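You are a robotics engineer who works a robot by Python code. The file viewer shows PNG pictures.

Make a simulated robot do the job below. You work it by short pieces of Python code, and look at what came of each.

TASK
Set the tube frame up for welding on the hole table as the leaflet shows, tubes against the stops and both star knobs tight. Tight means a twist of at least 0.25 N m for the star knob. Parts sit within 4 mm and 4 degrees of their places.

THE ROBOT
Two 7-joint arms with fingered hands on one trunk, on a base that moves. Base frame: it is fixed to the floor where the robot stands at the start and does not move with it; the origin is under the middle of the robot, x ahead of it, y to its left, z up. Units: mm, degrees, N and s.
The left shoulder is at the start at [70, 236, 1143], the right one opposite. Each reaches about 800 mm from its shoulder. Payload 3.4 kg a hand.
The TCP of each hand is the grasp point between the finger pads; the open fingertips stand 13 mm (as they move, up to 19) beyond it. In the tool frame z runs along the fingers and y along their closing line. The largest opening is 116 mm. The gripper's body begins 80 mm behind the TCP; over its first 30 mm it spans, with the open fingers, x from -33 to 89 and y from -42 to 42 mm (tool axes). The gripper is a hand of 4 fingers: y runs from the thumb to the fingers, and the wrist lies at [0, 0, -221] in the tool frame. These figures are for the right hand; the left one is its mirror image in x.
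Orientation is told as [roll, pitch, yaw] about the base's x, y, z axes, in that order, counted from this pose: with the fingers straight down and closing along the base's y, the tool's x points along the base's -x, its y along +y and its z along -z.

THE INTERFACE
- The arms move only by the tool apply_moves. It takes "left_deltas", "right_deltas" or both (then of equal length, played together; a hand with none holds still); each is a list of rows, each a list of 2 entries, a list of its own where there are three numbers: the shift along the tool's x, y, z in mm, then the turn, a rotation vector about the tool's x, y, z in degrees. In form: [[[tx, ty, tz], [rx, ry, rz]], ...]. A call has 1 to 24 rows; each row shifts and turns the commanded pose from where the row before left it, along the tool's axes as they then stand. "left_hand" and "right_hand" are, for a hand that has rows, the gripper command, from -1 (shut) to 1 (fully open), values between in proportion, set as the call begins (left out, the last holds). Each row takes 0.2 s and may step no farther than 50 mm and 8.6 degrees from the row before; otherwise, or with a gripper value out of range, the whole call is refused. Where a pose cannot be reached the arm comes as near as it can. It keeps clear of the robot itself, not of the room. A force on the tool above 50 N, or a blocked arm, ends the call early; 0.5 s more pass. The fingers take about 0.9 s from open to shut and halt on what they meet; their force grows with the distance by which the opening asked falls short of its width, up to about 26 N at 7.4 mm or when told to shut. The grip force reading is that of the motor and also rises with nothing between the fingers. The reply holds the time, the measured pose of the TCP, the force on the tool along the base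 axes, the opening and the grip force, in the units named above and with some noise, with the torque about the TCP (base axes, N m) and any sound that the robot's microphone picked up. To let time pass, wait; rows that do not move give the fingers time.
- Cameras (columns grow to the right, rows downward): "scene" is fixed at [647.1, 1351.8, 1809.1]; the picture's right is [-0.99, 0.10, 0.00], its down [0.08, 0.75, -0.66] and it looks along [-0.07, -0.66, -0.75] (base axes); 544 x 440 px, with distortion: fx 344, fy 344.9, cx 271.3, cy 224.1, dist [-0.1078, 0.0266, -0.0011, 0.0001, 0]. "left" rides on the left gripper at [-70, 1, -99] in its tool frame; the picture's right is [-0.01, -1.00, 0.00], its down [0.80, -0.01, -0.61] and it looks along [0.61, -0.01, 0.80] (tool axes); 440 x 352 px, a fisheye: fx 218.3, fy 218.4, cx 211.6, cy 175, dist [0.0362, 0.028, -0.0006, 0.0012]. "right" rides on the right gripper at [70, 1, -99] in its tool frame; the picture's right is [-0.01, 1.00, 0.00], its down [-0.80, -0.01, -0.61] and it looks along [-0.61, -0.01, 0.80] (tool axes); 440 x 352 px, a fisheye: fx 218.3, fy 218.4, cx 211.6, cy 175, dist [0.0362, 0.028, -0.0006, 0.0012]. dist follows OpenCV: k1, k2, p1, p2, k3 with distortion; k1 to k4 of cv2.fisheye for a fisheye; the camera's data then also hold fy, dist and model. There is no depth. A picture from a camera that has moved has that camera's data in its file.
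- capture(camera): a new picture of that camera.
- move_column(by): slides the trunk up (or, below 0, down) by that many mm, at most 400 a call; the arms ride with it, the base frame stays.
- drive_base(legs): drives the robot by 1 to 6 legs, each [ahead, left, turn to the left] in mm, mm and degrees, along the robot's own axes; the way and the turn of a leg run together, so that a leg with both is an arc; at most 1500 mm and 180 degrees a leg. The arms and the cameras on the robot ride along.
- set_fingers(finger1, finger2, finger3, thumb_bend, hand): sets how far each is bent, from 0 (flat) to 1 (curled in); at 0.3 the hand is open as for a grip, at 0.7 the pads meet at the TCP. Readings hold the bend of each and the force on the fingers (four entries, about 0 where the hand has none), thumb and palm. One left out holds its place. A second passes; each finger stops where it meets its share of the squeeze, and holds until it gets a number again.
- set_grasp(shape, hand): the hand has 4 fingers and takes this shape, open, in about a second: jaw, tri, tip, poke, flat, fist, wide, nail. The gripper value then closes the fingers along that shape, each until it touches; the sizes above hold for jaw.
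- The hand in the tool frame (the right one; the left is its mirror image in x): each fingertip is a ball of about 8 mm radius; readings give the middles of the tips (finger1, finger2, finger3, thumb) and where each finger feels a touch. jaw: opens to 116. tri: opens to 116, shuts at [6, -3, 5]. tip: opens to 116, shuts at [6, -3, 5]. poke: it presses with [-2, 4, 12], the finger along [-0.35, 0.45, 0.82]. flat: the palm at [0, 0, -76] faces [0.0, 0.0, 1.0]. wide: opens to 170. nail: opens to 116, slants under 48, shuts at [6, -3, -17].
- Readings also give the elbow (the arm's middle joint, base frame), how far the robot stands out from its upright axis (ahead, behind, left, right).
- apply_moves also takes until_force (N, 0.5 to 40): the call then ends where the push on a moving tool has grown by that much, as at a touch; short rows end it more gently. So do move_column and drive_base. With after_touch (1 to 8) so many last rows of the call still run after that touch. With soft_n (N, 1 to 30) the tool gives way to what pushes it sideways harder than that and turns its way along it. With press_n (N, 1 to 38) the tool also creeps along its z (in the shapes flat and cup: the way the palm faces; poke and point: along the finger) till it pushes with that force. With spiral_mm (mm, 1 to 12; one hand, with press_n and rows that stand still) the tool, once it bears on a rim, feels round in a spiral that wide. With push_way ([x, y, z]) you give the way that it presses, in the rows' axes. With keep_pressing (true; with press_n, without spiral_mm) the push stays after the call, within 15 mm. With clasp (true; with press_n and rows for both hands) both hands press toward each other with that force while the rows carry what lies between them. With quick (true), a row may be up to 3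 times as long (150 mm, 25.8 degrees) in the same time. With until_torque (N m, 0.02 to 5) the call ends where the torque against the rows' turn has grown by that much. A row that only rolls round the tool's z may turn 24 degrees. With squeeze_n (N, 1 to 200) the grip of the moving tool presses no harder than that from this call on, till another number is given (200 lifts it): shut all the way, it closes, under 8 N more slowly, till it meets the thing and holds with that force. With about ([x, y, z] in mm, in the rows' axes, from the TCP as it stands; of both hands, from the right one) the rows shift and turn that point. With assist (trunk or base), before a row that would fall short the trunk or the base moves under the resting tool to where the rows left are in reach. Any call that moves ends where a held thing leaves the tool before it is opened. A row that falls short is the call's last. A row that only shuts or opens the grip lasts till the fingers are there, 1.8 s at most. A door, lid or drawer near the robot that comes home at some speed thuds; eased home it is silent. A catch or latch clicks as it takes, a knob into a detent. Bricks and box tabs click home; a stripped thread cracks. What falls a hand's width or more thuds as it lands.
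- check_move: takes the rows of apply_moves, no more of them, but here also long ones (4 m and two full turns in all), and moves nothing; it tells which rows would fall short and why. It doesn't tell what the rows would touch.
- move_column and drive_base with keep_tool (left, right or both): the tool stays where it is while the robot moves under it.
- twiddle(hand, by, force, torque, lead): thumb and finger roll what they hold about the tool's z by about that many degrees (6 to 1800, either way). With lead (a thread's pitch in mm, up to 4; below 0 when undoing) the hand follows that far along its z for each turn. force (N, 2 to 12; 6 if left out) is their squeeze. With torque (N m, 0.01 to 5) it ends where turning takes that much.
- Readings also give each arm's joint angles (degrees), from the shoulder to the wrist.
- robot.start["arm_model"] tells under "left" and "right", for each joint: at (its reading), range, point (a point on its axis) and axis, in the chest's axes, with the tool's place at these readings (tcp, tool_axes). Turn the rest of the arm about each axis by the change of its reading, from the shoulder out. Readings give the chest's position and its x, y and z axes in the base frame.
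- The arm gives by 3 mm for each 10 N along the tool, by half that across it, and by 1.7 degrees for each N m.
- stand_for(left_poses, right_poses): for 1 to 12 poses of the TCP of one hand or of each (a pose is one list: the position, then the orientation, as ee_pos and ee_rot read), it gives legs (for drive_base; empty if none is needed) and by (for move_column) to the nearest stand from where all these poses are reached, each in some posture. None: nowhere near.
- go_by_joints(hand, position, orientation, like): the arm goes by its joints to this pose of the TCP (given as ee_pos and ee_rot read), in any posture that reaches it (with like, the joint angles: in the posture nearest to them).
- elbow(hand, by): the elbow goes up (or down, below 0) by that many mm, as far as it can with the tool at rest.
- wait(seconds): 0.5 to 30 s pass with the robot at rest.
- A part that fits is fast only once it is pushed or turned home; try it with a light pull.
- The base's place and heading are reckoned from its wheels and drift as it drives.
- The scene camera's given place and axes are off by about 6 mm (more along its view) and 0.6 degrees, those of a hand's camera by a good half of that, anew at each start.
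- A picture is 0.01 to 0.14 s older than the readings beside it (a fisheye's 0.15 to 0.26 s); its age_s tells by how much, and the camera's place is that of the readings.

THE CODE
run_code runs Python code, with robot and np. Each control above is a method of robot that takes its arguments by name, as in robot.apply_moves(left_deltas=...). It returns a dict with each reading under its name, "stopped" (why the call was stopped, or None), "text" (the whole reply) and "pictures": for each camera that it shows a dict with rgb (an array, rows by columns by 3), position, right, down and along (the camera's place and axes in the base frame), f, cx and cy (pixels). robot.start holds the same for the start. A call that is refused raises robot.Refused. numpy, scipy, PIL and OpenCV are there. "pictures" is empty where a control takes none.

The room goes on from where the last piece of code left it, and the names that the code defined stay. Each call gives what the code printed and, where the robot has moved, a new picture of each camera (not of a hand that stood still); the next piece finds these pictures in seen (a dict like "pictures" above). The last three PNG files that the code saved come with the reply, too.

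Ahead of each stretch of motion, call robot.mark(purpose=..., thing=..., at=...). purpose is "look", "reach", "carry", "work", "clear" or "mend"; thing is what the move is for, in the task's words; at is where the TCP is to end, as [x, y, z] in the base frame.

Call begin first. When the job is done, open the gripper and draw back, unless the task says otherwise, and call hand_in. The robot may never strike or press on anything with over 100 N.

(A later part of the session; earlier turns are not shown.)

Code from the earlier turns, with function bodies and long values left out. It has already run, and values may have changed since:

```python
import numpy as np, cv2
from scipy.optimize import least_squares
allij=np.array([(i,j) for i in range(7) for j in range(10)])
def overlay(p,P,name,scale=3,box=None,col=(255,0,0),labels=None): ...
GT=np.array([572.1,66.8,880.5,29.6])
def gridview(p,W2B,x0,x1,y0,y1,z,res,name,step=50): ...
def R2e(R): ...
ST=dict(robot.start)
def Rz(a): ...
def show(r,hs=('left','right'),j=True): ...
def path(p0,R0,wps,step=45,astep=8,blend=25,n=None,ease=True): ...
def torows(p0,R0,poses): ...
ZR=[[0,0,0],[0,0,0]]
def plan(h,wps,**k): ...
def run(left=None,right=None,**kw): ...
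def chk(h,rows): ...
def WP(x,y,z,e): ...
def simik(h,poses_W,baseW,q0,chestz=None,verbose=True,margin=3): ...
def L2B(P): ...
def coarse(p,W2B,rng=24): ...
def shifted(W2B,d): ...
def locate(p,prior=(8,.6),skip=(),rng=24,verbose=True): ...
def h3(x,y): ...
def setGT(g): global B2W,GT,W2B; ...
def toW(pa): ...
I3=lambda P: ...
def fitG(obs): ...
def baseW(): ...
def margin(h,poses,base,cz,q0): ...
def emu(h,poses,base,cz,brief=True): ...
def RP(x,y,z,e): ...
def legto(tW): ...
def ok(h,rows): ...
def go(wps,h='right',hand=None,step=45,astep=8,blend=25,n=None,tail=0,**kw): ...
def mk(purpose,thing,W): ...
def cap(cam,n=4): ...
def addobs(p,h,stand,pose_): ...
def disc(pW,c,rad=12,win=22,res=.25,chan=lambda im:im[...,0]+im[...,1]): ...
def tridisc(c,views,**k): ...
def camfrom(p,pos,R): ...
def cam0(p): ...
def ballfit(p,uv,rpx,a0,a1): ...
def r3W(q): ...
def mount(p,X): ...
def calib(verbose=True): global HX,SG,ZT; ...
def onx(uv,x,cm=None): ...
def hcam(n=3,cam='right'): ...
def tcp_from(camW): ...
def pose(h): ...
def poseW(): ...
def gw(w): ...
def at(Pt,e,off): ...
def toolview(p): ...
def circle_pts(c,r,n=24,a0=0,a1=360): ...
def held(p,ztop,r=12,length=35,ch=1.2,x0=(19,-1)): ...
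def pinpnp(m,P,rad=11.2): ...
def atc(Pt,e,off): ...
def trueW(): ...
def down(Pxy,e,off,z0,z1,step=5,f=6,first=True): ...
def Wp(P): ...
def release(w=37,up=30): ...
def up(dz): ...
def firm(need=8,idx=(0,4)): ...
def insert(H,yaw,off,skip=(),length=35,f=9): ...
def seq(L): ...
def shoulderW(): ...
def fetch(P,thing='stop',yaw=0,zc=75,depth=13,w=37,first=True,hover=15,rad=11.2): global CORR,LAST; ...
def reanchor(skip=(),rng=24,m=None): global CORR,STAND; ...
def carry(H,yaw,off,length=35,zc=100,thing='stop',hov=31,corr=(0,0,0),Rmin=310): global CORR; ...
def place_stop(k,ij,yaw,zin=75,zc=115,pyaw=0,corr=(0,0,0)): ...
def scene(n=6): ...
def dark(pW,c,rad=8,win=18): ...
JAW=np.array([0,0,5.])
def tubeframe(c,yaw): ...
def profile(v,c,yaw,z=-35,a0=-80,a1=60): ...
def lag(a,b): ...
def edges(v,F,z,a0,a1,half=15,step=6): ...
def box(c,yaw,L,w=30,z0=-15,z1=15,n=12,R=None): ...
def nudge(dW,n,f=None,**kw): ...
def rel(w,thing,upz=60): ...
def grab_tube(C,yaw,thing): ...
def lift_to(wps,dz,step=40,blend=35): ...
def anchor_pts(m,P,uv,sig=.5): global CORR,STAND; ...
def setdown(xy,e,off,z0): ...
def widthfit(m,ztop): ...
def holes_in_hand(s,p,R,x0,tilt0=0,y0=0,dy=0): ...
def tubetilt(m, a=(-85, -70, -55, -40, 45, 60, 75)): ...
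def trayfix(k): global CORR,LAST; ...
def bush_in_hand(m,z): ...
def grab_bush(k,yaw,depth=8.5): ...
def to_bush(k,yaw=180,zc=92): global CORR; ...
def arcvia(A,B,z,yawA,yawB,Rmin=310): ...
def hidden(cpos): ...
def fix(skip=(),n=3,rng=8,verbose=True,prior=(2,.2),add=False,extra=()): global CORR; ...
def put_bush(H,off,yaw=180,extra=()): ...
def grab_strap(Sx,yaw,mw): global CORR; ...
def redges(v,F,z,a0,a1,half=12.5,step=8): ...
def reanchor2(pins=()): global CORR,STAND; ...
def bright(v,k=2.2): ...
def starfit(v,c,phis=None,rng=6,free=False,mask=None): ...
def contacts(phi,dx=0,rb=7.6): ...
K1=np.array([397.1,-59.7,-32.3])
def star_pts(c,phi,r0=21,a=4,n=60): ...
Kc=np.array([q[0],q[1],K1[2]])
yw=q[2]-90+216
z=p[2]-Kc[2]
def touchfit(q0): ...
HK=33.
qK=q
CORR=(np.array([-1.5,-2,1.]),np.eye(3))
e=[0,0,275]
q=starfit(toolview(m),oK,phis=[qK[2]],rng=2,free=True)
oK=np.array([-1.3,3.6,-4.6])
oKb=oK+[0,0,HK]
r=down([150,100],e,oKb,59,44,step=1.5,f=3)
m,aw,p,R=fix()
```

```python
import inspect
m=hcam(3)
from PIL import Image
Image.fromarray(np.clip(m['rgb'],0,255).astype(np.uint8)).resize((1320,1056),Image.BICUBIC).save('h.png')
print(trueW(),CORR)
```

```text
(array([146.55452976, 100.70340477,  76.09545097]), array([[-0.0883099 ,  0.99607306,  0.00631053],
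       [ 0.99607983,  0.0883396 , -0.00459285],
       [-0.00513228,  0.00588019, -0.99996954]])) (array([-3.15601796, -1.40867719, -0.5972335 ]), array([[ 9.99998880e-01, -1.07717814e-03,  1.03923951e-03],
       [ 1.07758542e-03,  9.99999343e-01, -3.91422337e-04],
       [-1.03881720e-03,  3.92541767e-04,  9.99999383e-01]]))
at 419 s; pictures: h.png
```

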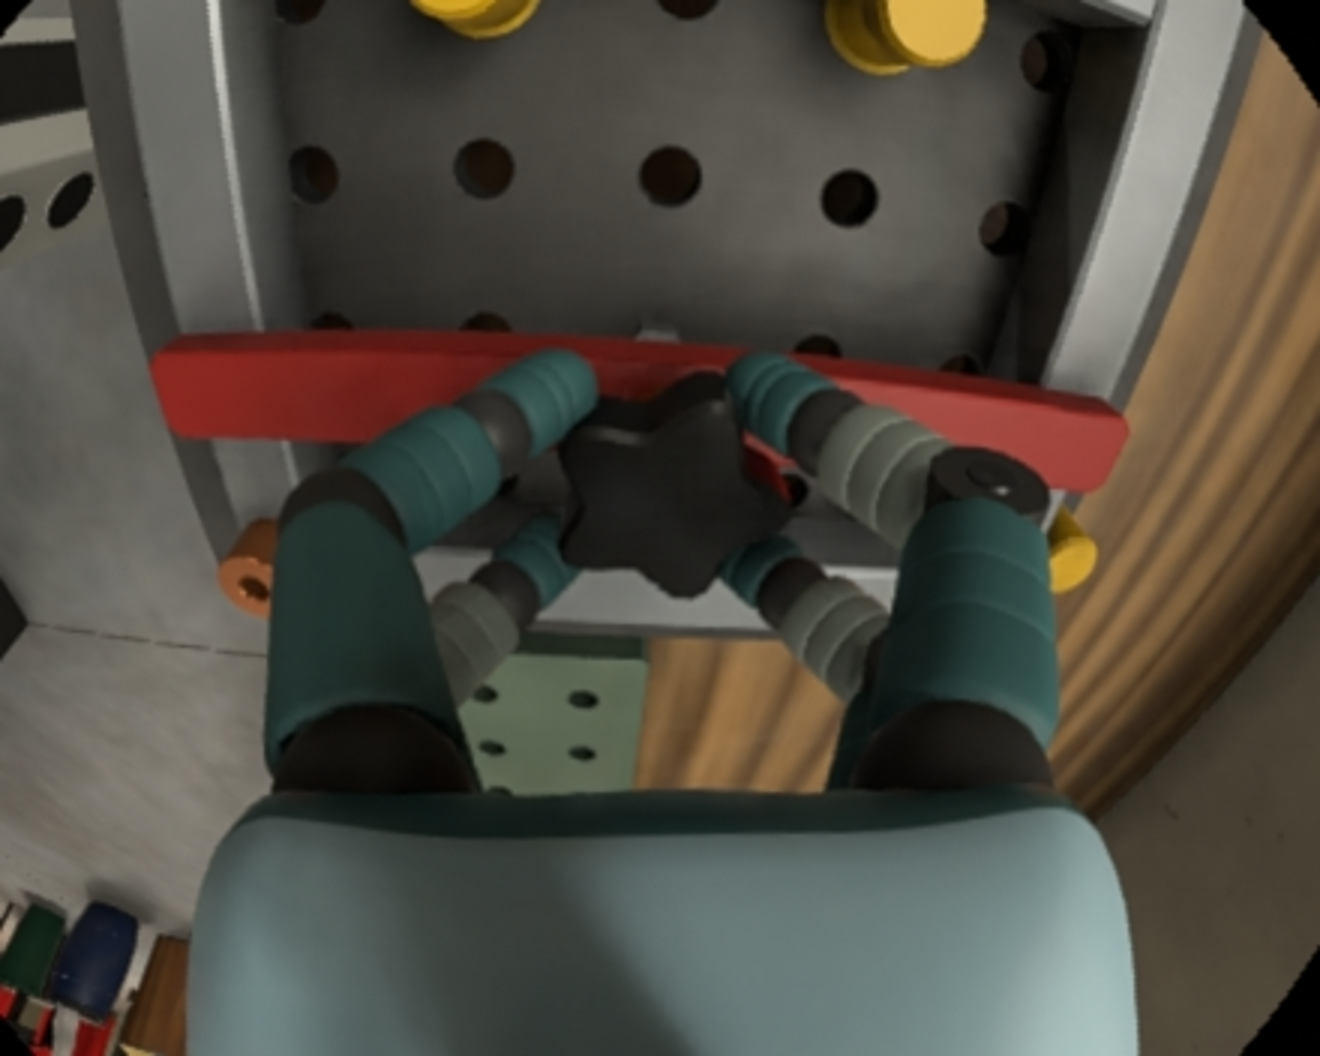

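```python
z0=trueW()[0][2]
mk('work','star knob',[150,100,75])
try:
    r=run(right=[[[0,0,0],[0,0,12]]]*24,about=[-1.3,3.5,0],press_n=4,until_torque=0.3)
    show(r,['right']);print(r['text'])
    print(trueW()[0],z0)
except robot.Refused as e: print('refused',e)
```

```text
right W [151.2  97.3  74. ] rot [ -0.2  -0.2 -13.3] F [ 1.  -2.5  2.7] T [-0.02 -0.03 -0.01] w 25.6 g 14.7 ff [13.0, 11.5, 19.9, 0.0, 16.0, 0.1]
   q [25.9, 141.8, -72.9, 135.5, -70.9, 38.2, 146.0] elbow [-14. -10. 527.]
  > right joints allow a turn about the tool's z of: [40.0, -320.0]
t: 424.7
left_ee_pos: [-191.3, 564.3, 996.7]
left_ee_rot: [0.1, -44.4, 80.3]
left_force: [-0.4, 0.5, -0.5]
left_torque: [-0.02, -0.03, -0.01]
left_width: 115.7
left_grasp_force: 0.0
left_shape: jaw
left_bend: [0.3, 0.3, 0.3, 0.3]
left_finger forces: [0.1, 0.0, 0.0, 0.0, 0.0, 0.1]
left_fingertips: [[-19.2, 65.9, 5.2], [19.1, 65.9, 4.2], [19.8, -65.5, 4.5], [-19.6, -66.0, 5.4]]
left_joint angles: [20.2, 133.2, -63.1, 143.7, -13.9, -15.3, -148.7]
left_elbow: [-286.7, 235.8, 1394.7]
right_ee_pos: [659.2, 237.7, 958.2]
right_ee_rot: [-0.1, -0.2, 17.1]
right_force: [2.1, -1.7, 2.7]
right_torque: [0.0, -0.03, -0.01]
right_width: 25.6
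right_grasp_force: 14.7
right_shape: tri
right_bend: [0.61, 0.63, 0.61, 0.62]
right_finger forces: [13.0, 11.5, 19.9, 0.0, 16.0, 0.1]
right_fingertips: [[18.6, 20.3, 4.3], [-19.3, 18.9, 3.8], [-19.0, -20.2, 3.9], [20.3, -16.9, 4.0]]
right_touch: [[17.3, 16.3, 4.7], [-19.3, 14.0, 4.6], [-15.2, -18.6, 3.7], [15.5, -15.7, 4.1]]
right_joint angles: [25.9, 141.8, -72.9, 135.5, -70.9, 38.2, 146.0]
right_elbow: [572.3, 61.3, 1412.2]
right joints allow a turn about the tool's z of: [40.0, -320.0]
trunk travel left (down, up): [-737.0, 203.0]
robot x, y, heading: [157.7, 143.8, 80.7]
stands out: [394.0, 263.0, 522.0, 533.0]
chest position: [154.8, 139.3, 1230.7]
chest axes: [[0.1628, 0.9867, -0.0001], [-0.9867, 0.1628, 0.0001], [0.0001, 0.0, 1.0]]
[147.99941695  95.86232521  73.37841171] 76.09545096970999
at 425 s; pictures: scene, right
```

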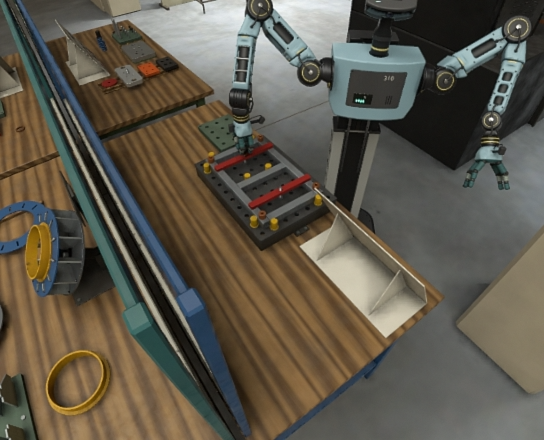

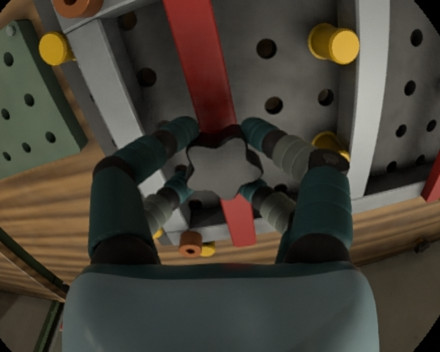

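```python
m,pw,p,R=fix()
Image.fromarray(np.clip(m['rgb'],0,255).astype(np.uint8)).resize((1320,1056),Image.BICUBIC).save('h.png')
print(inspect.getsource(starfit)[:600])
for z in (77,78,79,80,81):
    print(z,starfit(pw,[150,100,z],free=True).round(2))
print(touchfit([-1.5,3.6,22]))
print(R.T@(np.array([150,100,0])-p*[1,1,0]))
s=scene(6)
```

```text
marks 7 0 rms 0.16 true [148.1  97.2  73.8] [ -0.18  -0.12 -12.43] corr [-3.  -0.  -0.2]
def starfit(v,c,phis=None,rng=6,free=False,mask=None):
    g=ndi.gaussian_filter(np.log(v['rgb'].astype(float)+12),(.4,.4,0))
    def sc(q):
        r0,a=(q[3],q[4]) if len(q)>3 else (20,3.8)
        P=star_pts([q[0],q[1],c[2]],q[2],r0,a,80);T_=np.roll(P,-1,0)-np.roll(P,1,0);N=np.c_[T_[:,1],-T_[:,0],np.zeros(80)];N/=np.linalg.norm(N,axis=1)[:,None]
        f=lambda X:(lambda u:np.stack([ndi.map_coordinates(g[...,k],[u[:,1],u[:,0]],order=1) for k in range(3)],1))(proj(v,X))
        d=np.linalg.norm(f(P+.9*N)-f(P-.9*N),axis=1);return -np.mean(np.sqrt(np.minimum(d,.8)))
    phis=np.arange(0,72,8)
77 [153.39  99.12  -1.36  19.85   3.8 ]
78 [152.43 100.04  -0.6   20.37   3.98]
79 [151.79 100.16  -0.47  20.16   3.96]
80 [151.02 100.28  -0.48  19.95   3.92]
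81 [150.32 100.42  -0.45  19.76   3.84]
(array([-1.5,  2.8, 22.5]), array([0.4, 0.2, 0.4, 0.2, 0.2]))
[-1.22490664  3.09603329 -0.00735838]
at 425 s; pictures: h.png
```

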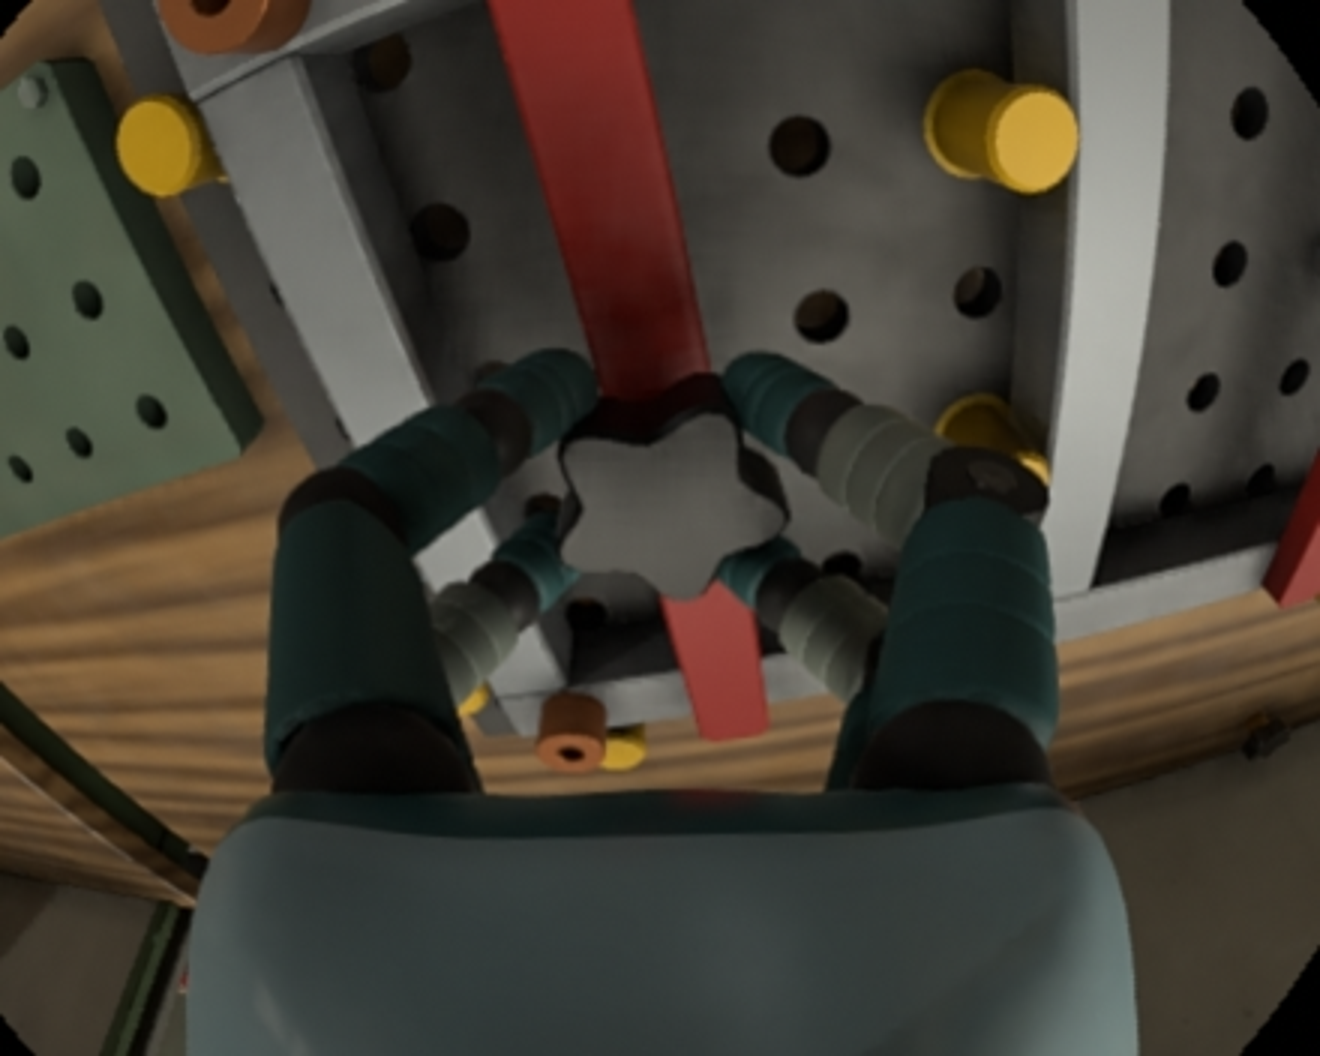

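```python
def rewind(c,yaw1,ztcp,w=58):
    """open, wind back (yaw increasing) to yaw1 with the tool axis on c"""
    mk('work','star knob',[c[0],c[1],ztcp])
    r=run(right=[ZR],right_hand=gw(w))
    p,R=pose('right');y0=R2e(trueW()[1])[2];tot=(yaw1-y0)%360
    P1=atc([c[0],c[1],ztcp],[0,0,y0+8],[0,0,0])
    rows=torows(p,R,[P1]);rest=tot-8;n=int(np.ceil((rest-10)/23.5))
    rows+=[[[0,0,0],[0,0,-(rest-10)/n]]]*n+[[[0,0,0],[0,0,-10]]]
    r=run(right=rows);show(r,['right']);return r
r=rewind([150,100],269.5,77.5)
m,pw,p,R=fix()
for z in (78,79,80,81,82):
    print(z,starfit(pw,[150,100,z],free=True).round(2))
Image.fromarray(np.clip(m['rgb'],0,255).astype(np.uint8)).resize((1320,1056),Image.BICUBIC).save('h.png')
```

```text
right W [150.9  98.3  74.5] rot [  0.6   0.2 -91.3] F [-0.4  0.3  0.1] T [-0.04 -0.01 -0.06] w 58.4 g 0.0 ff [0.0, 0.1, 0.0, 0.0, 0.0, 0.0]
   q [52.2, 137.9, -84.0, 135.5, -84.5, 56.0, -131.0] elbow [-44. -71. 461.]
  > right joints allow a turn about the tool's z of: [320.0, -40.0]
marks 3 0 rms 0.07 true [149.1  97.1  75.2] [  0.53   0.26 -91.67] corr [-1.8 -1.3  0.7]
78 [ 1.5017e+02  9.6650e+01 -5.0000e-02  2.0320e+01  4.0800e+00]
79 [150.13  97.28  -0.43  20.13   4.01]
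80 [150.06  98.29   0.82  20.13   3.78]
81 [ 1.5013e+02  9.8730e+01 -4.0000e-02  1.9730e+01  3.9400e+00]
82 [150.12 100.83  -1.18  20.83   4.  ]
at 430 s; pictures: scene, right, h.png
```

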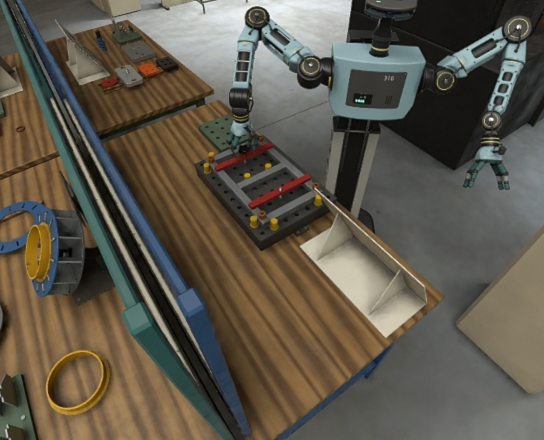

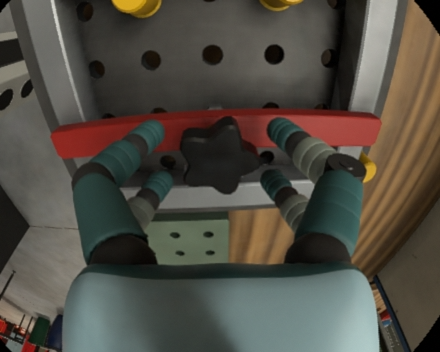

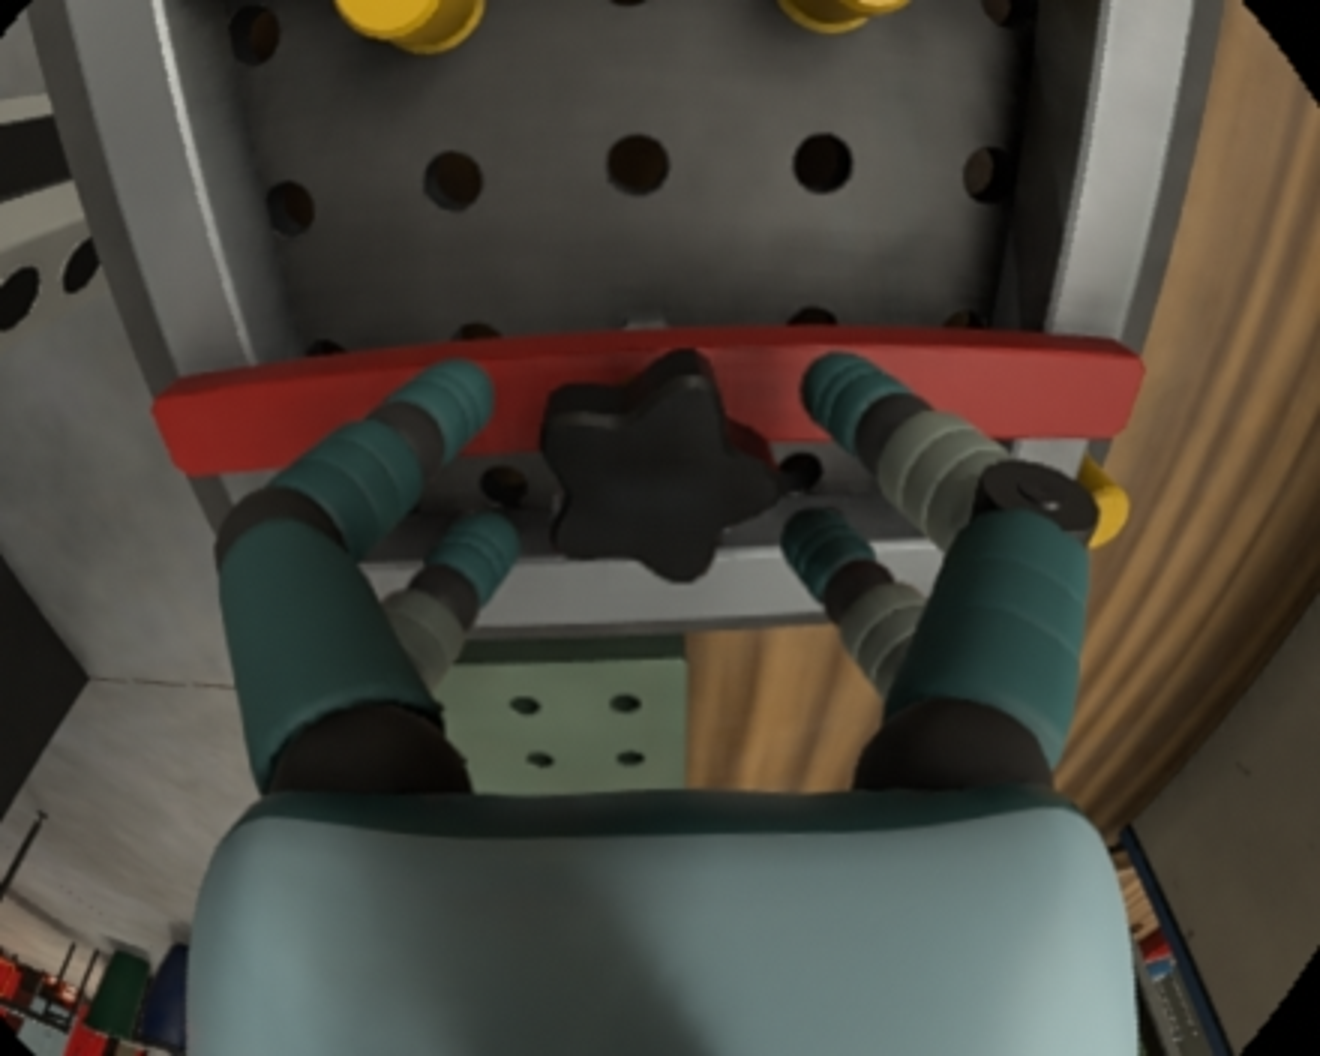

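```python
def grip_at(c,ztcp,sq=15):
    p,R=trueW();d=R.T@(np.array([c[0],c[1],ztcp])-p)
    rows=[[d.round(2).tolist(),[0,0,0]],ZR,ZR]
    r=run(right=rows,right_hand=-1,squeeze_n=sq);return r
r=grip_at([150,100],78);show(r,['right']);print(ST['right_fingertips'],ST['right_touch'])
m,pw,p,R=fix()
print(R.T@(np.array([150,100,0])-p*[1,1,0]),touchfit([0,0,18]))
```

```text
right W [150.6 102.3  78.1] rot [  0.6   0.1 -91.4] F [-1.7  0.2 -0.5] T [-0.05 -0.01  0.03] w 30.8 g 0.1 ff [0.0, 0.0, 0.7, 0.0, 0.7, 0.1]
   q [52.2, 137.9, -83.1, 135.7, -84.0, 56.6, -130.5] elbow [-44. -71. 461.]
  > right joints allow a turn about the tool's z of: [320.0, -40.0]
[[19.1, 22.1, 4.6], [-18.5, 22.7, 5.1], [-19.4, -25.8, 5.6], [17.7, -25.3, 4.8]] [None, None, [-14.9, -18.7, 4.8], [13.7, -19.3, 5.1]]
marks 3 0 rms 0.06 true [149.4 100.3  78.5] [  0.51   0.11 -91.4 ] corr [-1.2 -2.1  0.4]
[-0.24318879  0.6210877   0.0051129 ] (array([-0.1,  1.4, 18. ]), array([-0.,  0.,  0.]))
at 431 s; pictures: scene, right
```

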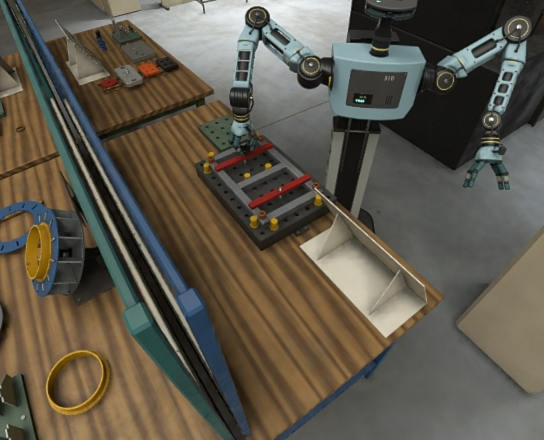

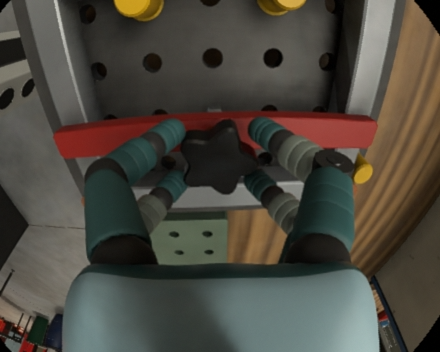

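```python
firm(need=6,idx=(0,4));show(ST,['right']);print(ST['right_fingertips'],ST['right_touch'])
def screw(n=24,per=12.5,tq=.12,pn=3,about=None):
    y0=R2e(poseW()[1])[2];z0=poseW()[0][2]
    kw=dict(until_torque=tq)
    if pn: kw['press_n']=pn
    if about is not None: kw['about']=about
    r=run(right=[[[0,0,0],[0,0,per]]]*n,**kw);show(r,['right'])
    print('turned',round((y0-R2e(poseW()[1])[2])%360,1),'dz',round(poseW()[0][2]-z0,1));return r
r=screw()
m,pw,p,R=fix()
for z in (78,79,80,81,82):
    print(z,starfit(pw,[150,100,z],free=True).round(2))
```

```text
right W [151.7 101.7  78.2] rot [  0.5   0.2 -91.4] F [ 1.7  0.3 -0.2] T [ 0.01 -0.02  0.01] w 28.0 g 10.5 ff [12.3, 10.4, 12.6, 0.1, 8.4, 0.0]
   q [52.2, 137.8, -83.2, 135.7, -84.1, 56.5, -130.4] elbow [-39. -68. 462.]
[[18.8, 17.0, 4.4], [-18.2, 17.4, 4.5], [-18.5, -23.7, 3.9], [19.6, -21.4, 4.0]] [[17.6, 12.5, 3.1], [-18.2, 11.8, 4.0], [-15.1, -20.2, 4.1], [15.3, -19.5, 4.0]]
right W [152.9 101.4  76.7] rot [  0.   -0.2 -31.4] F [ 1.  -0.8  3. ] T [-0.03  0.02  0.06] w 28.4 g 15.1 ff [14.1, 13.6, 19.0, 0.0, 14.3, 0.0]
   q [8.2, 147.1, -66.4, 135.4, -52.4, 26.0, 151.9] elbow [ 14.  47. 561.]
  > right joints allow a turn about the tool's z of: [20.0, -340.0]
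turned 300.0 dz -1.4
marks 5 0 rms 0.11 true [149.9 100.6  75.7] [-3.000e-02 -1.500e-01 -3.052e+01] corr [-3.1 -0.8 -1. ]
78 [151.86  99.23  58.68  19.79   3.75]
79 [151.25  99.6   58.64  19.61   3.7 ]
80 [150.61  99.95  58.59  19.43   3.7 ]
81 [150.   100.35  58.53  19.29   3.64]
82 [149.37 101.24  58.74  19.54   3.83]
at 438 s; pictures: scene, right
```

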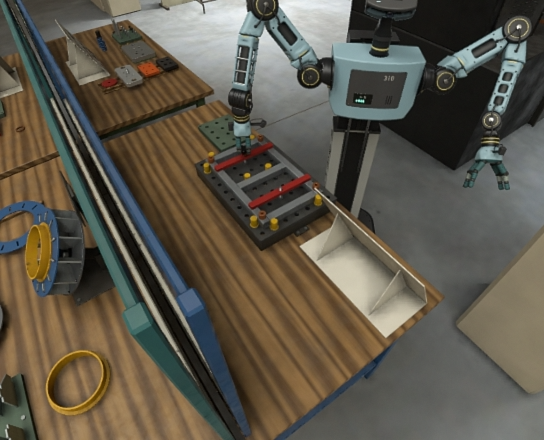

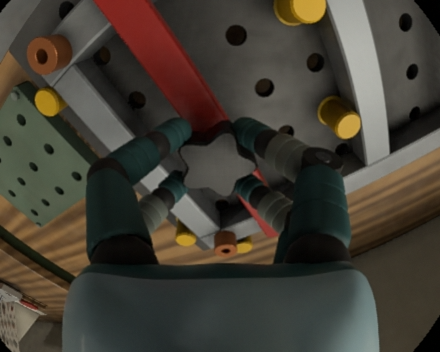

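```python
def cycle(back=324,per=13.5,n=24,dz=-1.0,w=56,sq=15,tq=.12,shift=(0,0)):
    r=run(right=[ZR],right_hand=gw(w))
    k=int(np.ceil((back-18)/23.9))
    rows=[[[shift[0],shift[1],dz],[0,0,-8]]]+[[[0,0,0],[0,0,-(back-18)/k]]]*k+[[[0,0,0],[0,0,-10]]]
    r=run(right=rows)
    if r['stopped']: show(r,['right']);raise RuntimeError('stopped')
    m,pw,p,R=fix()
    print([starfit(pw,[C_[0],C_[1],z],free=True).round(1)[:3].tolist() for z in ZS])
    r=run(right=[ZR],right_hand=-1,squeeze_n=sq);firm(need=6);print(ST['right_finger forces'],ST['right_touch'])
    return screw(n=n,per=per,tq=tq)
C_=[150,100];ZS=(78,80,82)
mk('work','star knob',[150,100,76])
r=cycle()
m,pw,p,R=fix()
for z in (78,79,80,81,82):
    print(z,starfit(pw,[150,100,z],free=True).round(2))
```

```text
marks 3 0 rms 0.09 true [150.  100.5  76.6] [  0.11   0.2  -67.06] corr [-1.9 -1.8 -0.3]
[[150.9, 97.7, 57.8], [149.2, 100.2, 57.0], [149.2, 101.7, 58.6]]
[11.7, 13.5, 12.9, 0.0, 12.9, 0.0] [[13.6, 20.1, 4.6], [-15.9, 19.0, 4.0], [-17.3, -11.9, 4.3], [16.5, -12.3, 4.1]]
right W [151.9 101.5  75.6] rot [  0.3   0.  -31.3] F [-1.9  0.3  3.5] T [-0.07  0.05  0.04] w 24.0 g 14.9 ff [14.9, 16.7, 14.5, 0.0, 14.5, 0.0]
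   q [5.3, 148.0, -66.1, 135.2, -46.8, 23.8, 147.0] elbow [ 16.  58. 564.]
  > right joints allow a turn about the tool's z of: [20.0, -340.0]
turned 324.3 dz -1.0
marks 5 0 rms 0.09 true [149.3 100.2  74.1] [  0.22   0.04 -30.12] corr [-2.5 -1.3 -1.4]
78 [151.2  100.05  22.55  19.78   4.03]
79 [150.3   99.7   24.38  19.02   3.94]
80 [149.73 100.04  24.31  18.82   3.95]
81 [149.13 100.35  24.25  18.58   3.84]
82 [148.64 101.44  22.55  19.02   3.89]
at 450 s; pictures: scene, right
```

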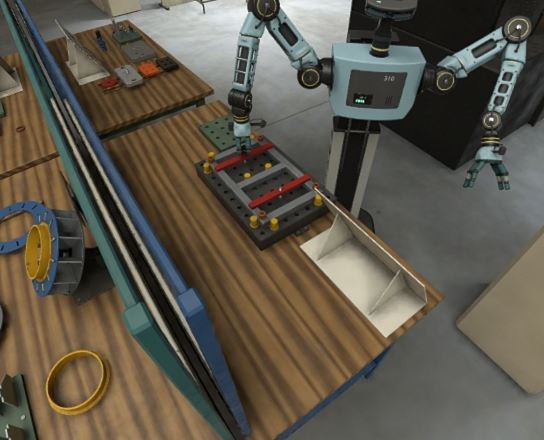

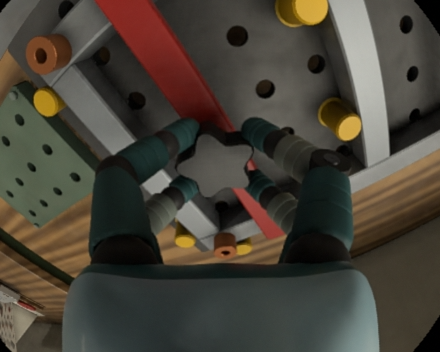

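```python
ZS=(78,79,80)
r=cycle(dz=-1.5)
m,pw,p,R=fix()
for z in (76,77,78,79,80):
    print(z,starfit(pw,[150,100,z],free=True).round(2))
```

```text
marks 3 0 rms 0.08 true [149.8 100.2  75.4] [  0.2    0.16 -67.81] corr [-1.9 -1.2 -0.1]
[[150.5, 98.3, 23.1], [150.0, 100.2, 22.6], [150.0, 100.1, 23.6]]
[12.5, 13.3, 14.4, 0.1, 12.2, 0.0] [[17.9, 12.2, 4.3], [-17.7, 12.3, 4.2], [-15.0, -20.5, 4.0], [14.4, -18.9, 3.8]]
right W [152.8 102.7  72.4] rot [  0.    0.  -31.1] F [ 0.3 -1.1  1.2] T [-0.   -0.02  0.06] w 28.4 g 14.8 ff [13.5, 13.9, 19.1, 0.0, 14.7, 0.0]
   q [5.6, 147.9, -65.8, 135.2, -47.8, 24.5, 147.9] elbow [ 16.  58. 561.]
  > right joints allow a turn about the tool's z of: [20.0, -340.0]
turned 324.2 dz -2.1
marks 5 0 rms 0.08 true [149.8 100.3  72.6] [ -0.04  -0.   -30.17] corr [-2.9 -2.4  0.2]
76 [151.41  99.52  57.96  19.56   3.76]
77 [150.79  99.85  57.92  19.36   3.75]
78 [150.16 100.21  57.94  19.17   3.72]
79 [149.51 100.55  57.81  18.99   3.68]
80 [148.83 101.41  58.56  19.36   3.88]
at 462 s; pictures: scene, right
```

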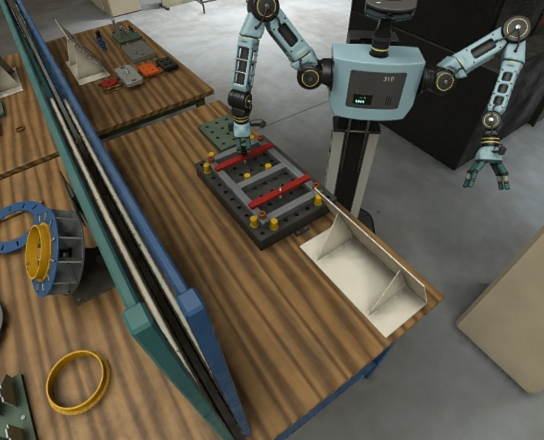

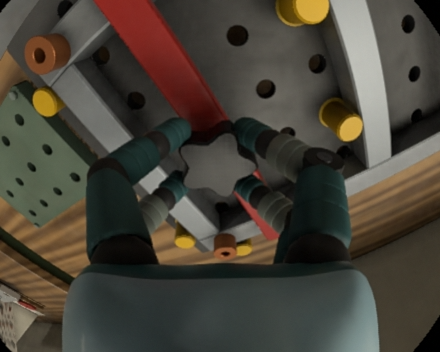

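```python
ZS=(77,78,79)
r=cycle(dz=-1.5,per=9,n=18,tq=.12)
if not r['stopped']: r=screw(n=18,per=9,tq=.12)
m,pw,p,R=fix()
for z in (75,76,77,78,79):
    print(z,starfit(pw,[150,100,z],free=True).round(2))
```

```text
marks 3 0 rms 0.1 true [149.8 100.4  74.3] [  0.15  -0.1  -67.73] corr [-2.9 -0.6 -0.1]
[[149.3, 100.1, 56.1], [149.7, 100.8, 57.8], [148.8, 101.4, 56.1]]
[11.0, 13.7, 14.0, 0.0, 12.4, 0.0] [[13.8, 20.4, 4.6], [-16.5, 21.1, 3.3], [-17.8, -11.2, 5.4], [17.4, -10.7, 4.4]]
right W [152.7 102.2  71.8] rot [-1.000e-01  3.000e-01  1.305e+02] F [ 2.4 -3.   1.9] T [0.02 0.1  0.03] w 23.5 g 15.4 ff [14.2, 15.2, 14.5, 0.0, 12.8, 0.0]
   q [31.5, 140.2, -74.4, 135.1, -74.1, 42.5, 4.1] elbow [-18. -26. 510.]
  > right joints allow a turn about the tool's z of: [180.0, -180.0]
turned 162.3 dz -0.8
STOPPED: stopped in row 14 (right hand): the torque grew by the amount asked; the commanded pose is now the measured one
right W [152.2 100.3  73.2] rot [-0.1 -0.3 19.9] F [-0.6 -1.5  0.5] T [ 0.    0.   -0.17] w 24.1 g 15.1 ff [11.9, 16.1, 16.4, 0.0, 12.1, 0.0]
   q [8.9, 146.9, -67.2, 135.6, -53.2, 25.8, 100.8] elbow [ 10.  46. 557.]
  > right joints allow a turn about the tool's z of: [70.0, -290.0]
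  > stopped in row 14 (right hand): the torque grew by the amount asked; the commanded pose is now the measured one
turned 110.6 dz 1.4
marks 5 0 rms 0.04 true [149.   99.3  71.9] [-0.15 -0.25 17.57] corr [-3.2 -0.9 -1.3]
75 [151.36 100.3    0.45  19.29   3.96]
76 [150.3  100.64  -2.12  19.61   3.88]
77 [149.58 100.41  -2.16  19.41   3.84]
78 [ 1.4897e+02  9.8970e+01 -1.3000e-01  1.9440e+01  4.0100e+00]
79 [148.55  98.87   1.24  19.34   4.14]
at 477 s; pictures: scene, right
```

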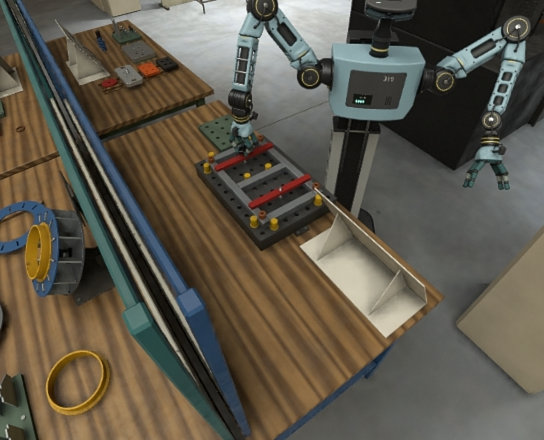

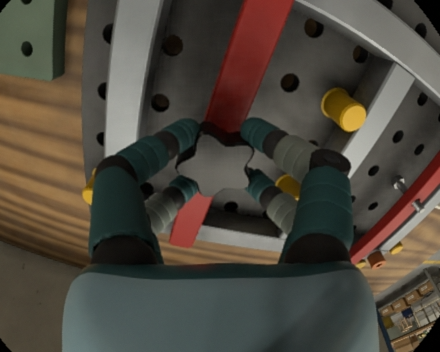

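```python
y0=R2e(poseW()[1])[2]
r=run(right=[[[0,0,0],[0,0,1.5]]]*8+[ZR]*3,until_torque=0.65,squeeze_n=20);show(r,['right'])
print('turned',y0-R2e(poseW()[1])[2]);print([l for l in r['text'].split('\n') if 'mean' in l or 'torque' in l])
m,pw,p,R=fix();print(starfit(pw,[150,100,76.8],free=True).round(2))
```

```text
right W [151.1  99.8  73.1] rot [ 0.1 -0.1  9. ] F [-1.6 -3.5  0.8] T [-0.04  0.06  0.43] w 24.2 g 20.0 ff [24.1, 22.6, 15.7, 0.0, 19.8, 0.1]
   q [8.8, 146.8, -67.1, 135.5, -53.0, 25.9, 111.5] elbow [ 10.  46. 557.]
  > right joints allow a turn about the tool's z of: [60.0, -300.0]
turned 10.925425333563808
['left_mean force: [-0.2, -0.13, -0.26]', 'left_torque: [0.0, 0.01, 0.01]', 'right_mean force: [0.34, -4.7, 0.59]', 'right_torque: [-0.06, 0.03, 0.43]']
marks 1 0 rms 0.0 true [146.2  97.6  71.2] [ 0.04 -0.05  6.65] corr [-4.9 -2.2 -1.9]
[147.61  98.76  62.9   19.23   3.92]
at 480 s; pictures: scene, right
```

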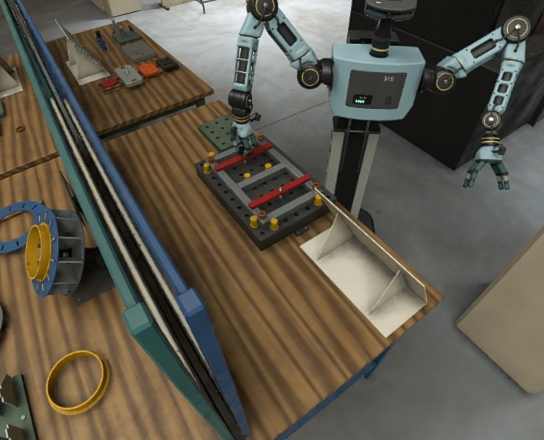

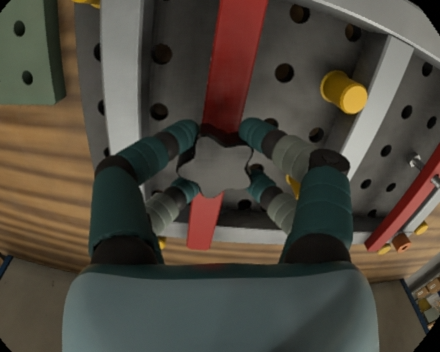

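```python
CORR=(np.array([-3.,-.9,-.8]),np.eye(3)@Rz(-1.5))
m,pw,p,R=fix()
gridview(pw,I3,-20,320,0,220,44.5,.3,'g.png')
Image.fromarray(np.clip(m['rgb'],0,255).astype(np.uint8)).resize((1320,1056),Image.BICUBIC).save('h.png')
```

```text
marks 6 0 rms 0.04 true [148.1  99.2  71.9] [ 0.12 -0.17  9.03] corr [-3.1 -0.6 -1.2]
at 480 s; pictures: g.png, h.png
```

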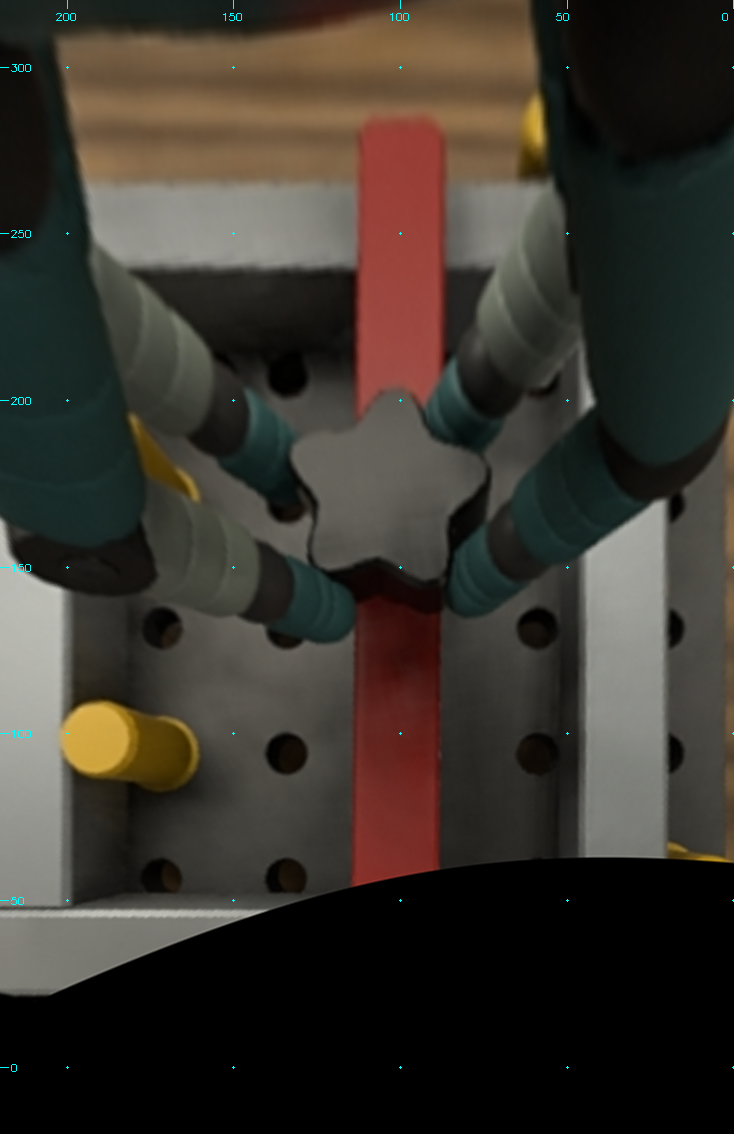

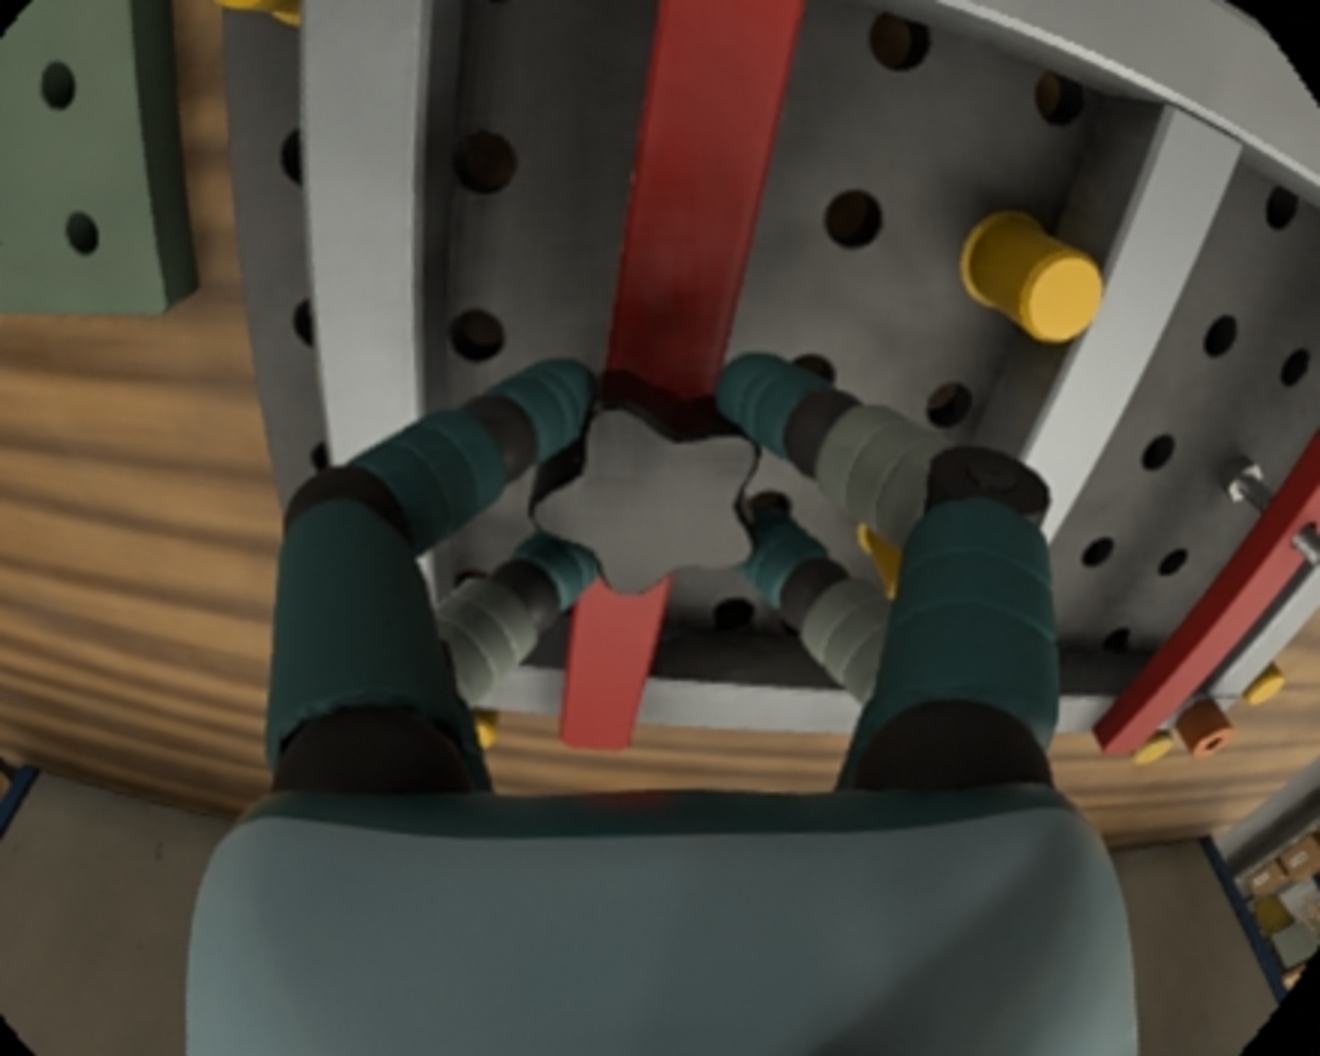

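```python
print(baseW(),shoulderW(),GT)
for base,cz in [((-145,600,48),1230),((-150,620,47),1230),((-145,640,45),1230),((-150,580,50),1230),((-140,560,50.4),1230)]:
    b=np.array(base[:2]);h=np.radians(base[2]);Rm=np.array([[np.cos(h),-np.sin(h)],[np.sin(h),np.cos(h)]])
    p1=b+Rm@[173,-477]
    print(base,p1.round(),emu('right',seq([(p1[0],p1[1],150,base[2]-41),(560,550,110,2.5),(612.8,575,30,2.5),(612.8,575,-37,2.5)]),base,cz))
```

```text
[-329.97219328  270.21042861   50.39915096] [-103.83153636  173.32568631    0.        ] [578.92613908  76.98784677 884.7017462   30.30084904]
(-145, 600, 48) [325. 409.] every row is in reach
(-150, 620, 47) [317. 421.] every row is in reach
(-145, 640, 45) [315. 425.] every row is in reach
(-150, 580, 50) [327. 406.] every row is in reach
(-140, 560, 50.4) [338. 389.] every row is in reach
at 480 s; pictures: scene
```

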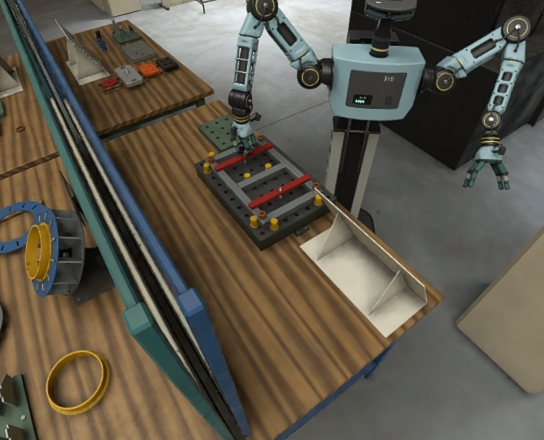

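```python
for base,cz in [((-152,490,50.4),1230),((-152,520,50.4),1230),((-152,550,50.4),1230),((-152,580,50.4),1230),((-152,610,50.4),1230),((-152,520,50.4),1180),((-152,550,50.4),1180)]:
    b=np.array(base[:2]);h=np.radians(base[2]);Rm=np.array([[np.cos(h),-np.sin(h)],[np.sin(h),np.cos(h)]])
    p1=b+Rm@[173,-477]
    L=[(p1[0],p1[1],150,base[2]-41),(560,550,110,2.5),(612.8,575,30,2.5),(612.8,575,-37,2.5),(622.8,577,-40,2.5),(632.8,579,-42,2.5),(642.8,581,-42,2.5)]
    print(base,cz,p1.round(),emu('right',seq(L),base,cz)[:330])
print()
for base,cz in [((-152,550,50.4),1230),((-152,550,50.4),1330),((-152,550,50.4),1400),((-152,580,50.4),1400)]:
    L=[(338,389,150,9),(250,370,130,90),(150,350,120,180),(150,350,100,280),(150,350,78,280),(150,350,76,170),(150,350,76,60),(150,350,76,-30)]
    print(base,cz,emu('right',seq(L),base,cz)[:400])
```

```text
(-152, 490, 50.4) 1230 [326. 319.] right hand would fall short: row 3, 4, 5, 6, 7 (row 3: the arm is stretched; short by 7.0 mm and 0.0 degrees; no clear posture reaches the last pose from here; it does with the base 71.0 mm ahead and -71.0 to the left; it does with the tool turned by [16.0, -25.0, 0.0] degrees about the base axes; with assist the robot looks for
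(-152, 520, 50.4) 1230 [326. 349.] right hand would fall short: row 4, 5, 6, 7 (row 4: the arm is stretched; short by 34.0 mm and 0.0 degrees; no clear posture reaches the last pose from here; it does with the base 71.0 mm ahead and -71.0 to the left; it does with the tool turned by [16.0, -25.0, 0.0] degrees about the base axes; with assist the robot looks for a
(-152, 550, 50.4) 1230 [326. 379.] right hand would fall short: row 4, 5, 6, 7 (row 4: the arm is stretched; short by 7.0 mm and 0.0 degrees; no clear posture reaches the last pose from here; it does with the base 71.0 mm ahead and -71.0 to the left; it does with the tool turned by [16.0, -25.0, 0.0] degrees about the base axes; with assist the robot looks for a 
(-152, 580, 50.4) 1230 [326. 409.] right hand would fall short: row 5, 6, 7 (row 5: the arm is stretched; short by 8.0 mm and 0.0 degrees; no clear posture reaches the last pose from here; it does with the base 100.0 mm ahead and 0.0 to the left; it does with the tool turned by [29.0, -7.0, 0.0] degrees about the base axes; with assist the robot looks for a place
(-152, 610, 50.4) 1230 [326. 439.] right hand would fall short: row 5, 6, 7 (row 5: the arm is stretched; short by 4.0 mm and 0.0 degrees; the last pose is in reach with the trunk moved by -150.0 mm; with assist the robot looks for a place from which the rows are in reach)
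(-152, 520, 50.4) 1180 [326. 349.] right hand would fall short: row 5, 6, 7 (row 5: the arm is stretched; short by 8.0 mm and 0.0 degrees; no clear posture reaches the last pose from here; it does with the base 100.0 mm ahead and 0.0 to the left; it does with the tool turned by [29.0, -7.0, 0.0] degrees about the base axes; with assist the robot looks for a place
(-152, 550, 50.4) 1180 [326. 379.] right hand would fall short: row 6, 7 (row 6: the arm is stretched; short by 11.0 mm and 0.0 degrees; no clear posture reaches the last pose from here; it does with the base 100.0 mm ahead and 0.0 to the left; it does with the tool turned by [29.0, -7.0, 0.0] degrees about the base axes; with assist the robot looks for a place f

(-152, 550, 50.4) 1230 right hand would fall short: row 2, 3, 4, 5, 6, 7, 8 (row 2: joint 2, 4 at its end (1 is at the shoulder); short by 45.0 mm and 37.0 degrees; the last pose is in reach with the trunk moved by 150.0 mm; with assist the robot looks for a place from which the rows are in reach)
(-152, 550, 50.4) 1330 right hand would fall short: row 2, 3, 4, 5, 6, 7, 8 (row 2: joint 4 at its end (1 is at the shoulder); short by 23.0 mm and 19.0 degrees; the last pose is in reach with the trunk moved by 50.0 mm; with assist the robot looks for a place from which the rows are in reach)
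(-152, 550, 50.4) 1400 right hand would fall short: row 3, 4, 5, 6 (row 3: joint 4 at its end (1 is at the shoulder); short by 53.0 mm and 46.0 degrees; another posture of the arm reaches the last pose; with assist the robot looks for a place from which the rows are in reach)
(-152, 580, 50.4) 1400 right hand would fall short: row 3, 5 (row 3: joint 4 at its end (1 is at the shoulder); short by 8.0 mm and 5.0 degrees; another posture of the arm reaches the last pose; with assist the robot looks for a place from which the rows are in reach)
at 480 s; pictures: scene
```

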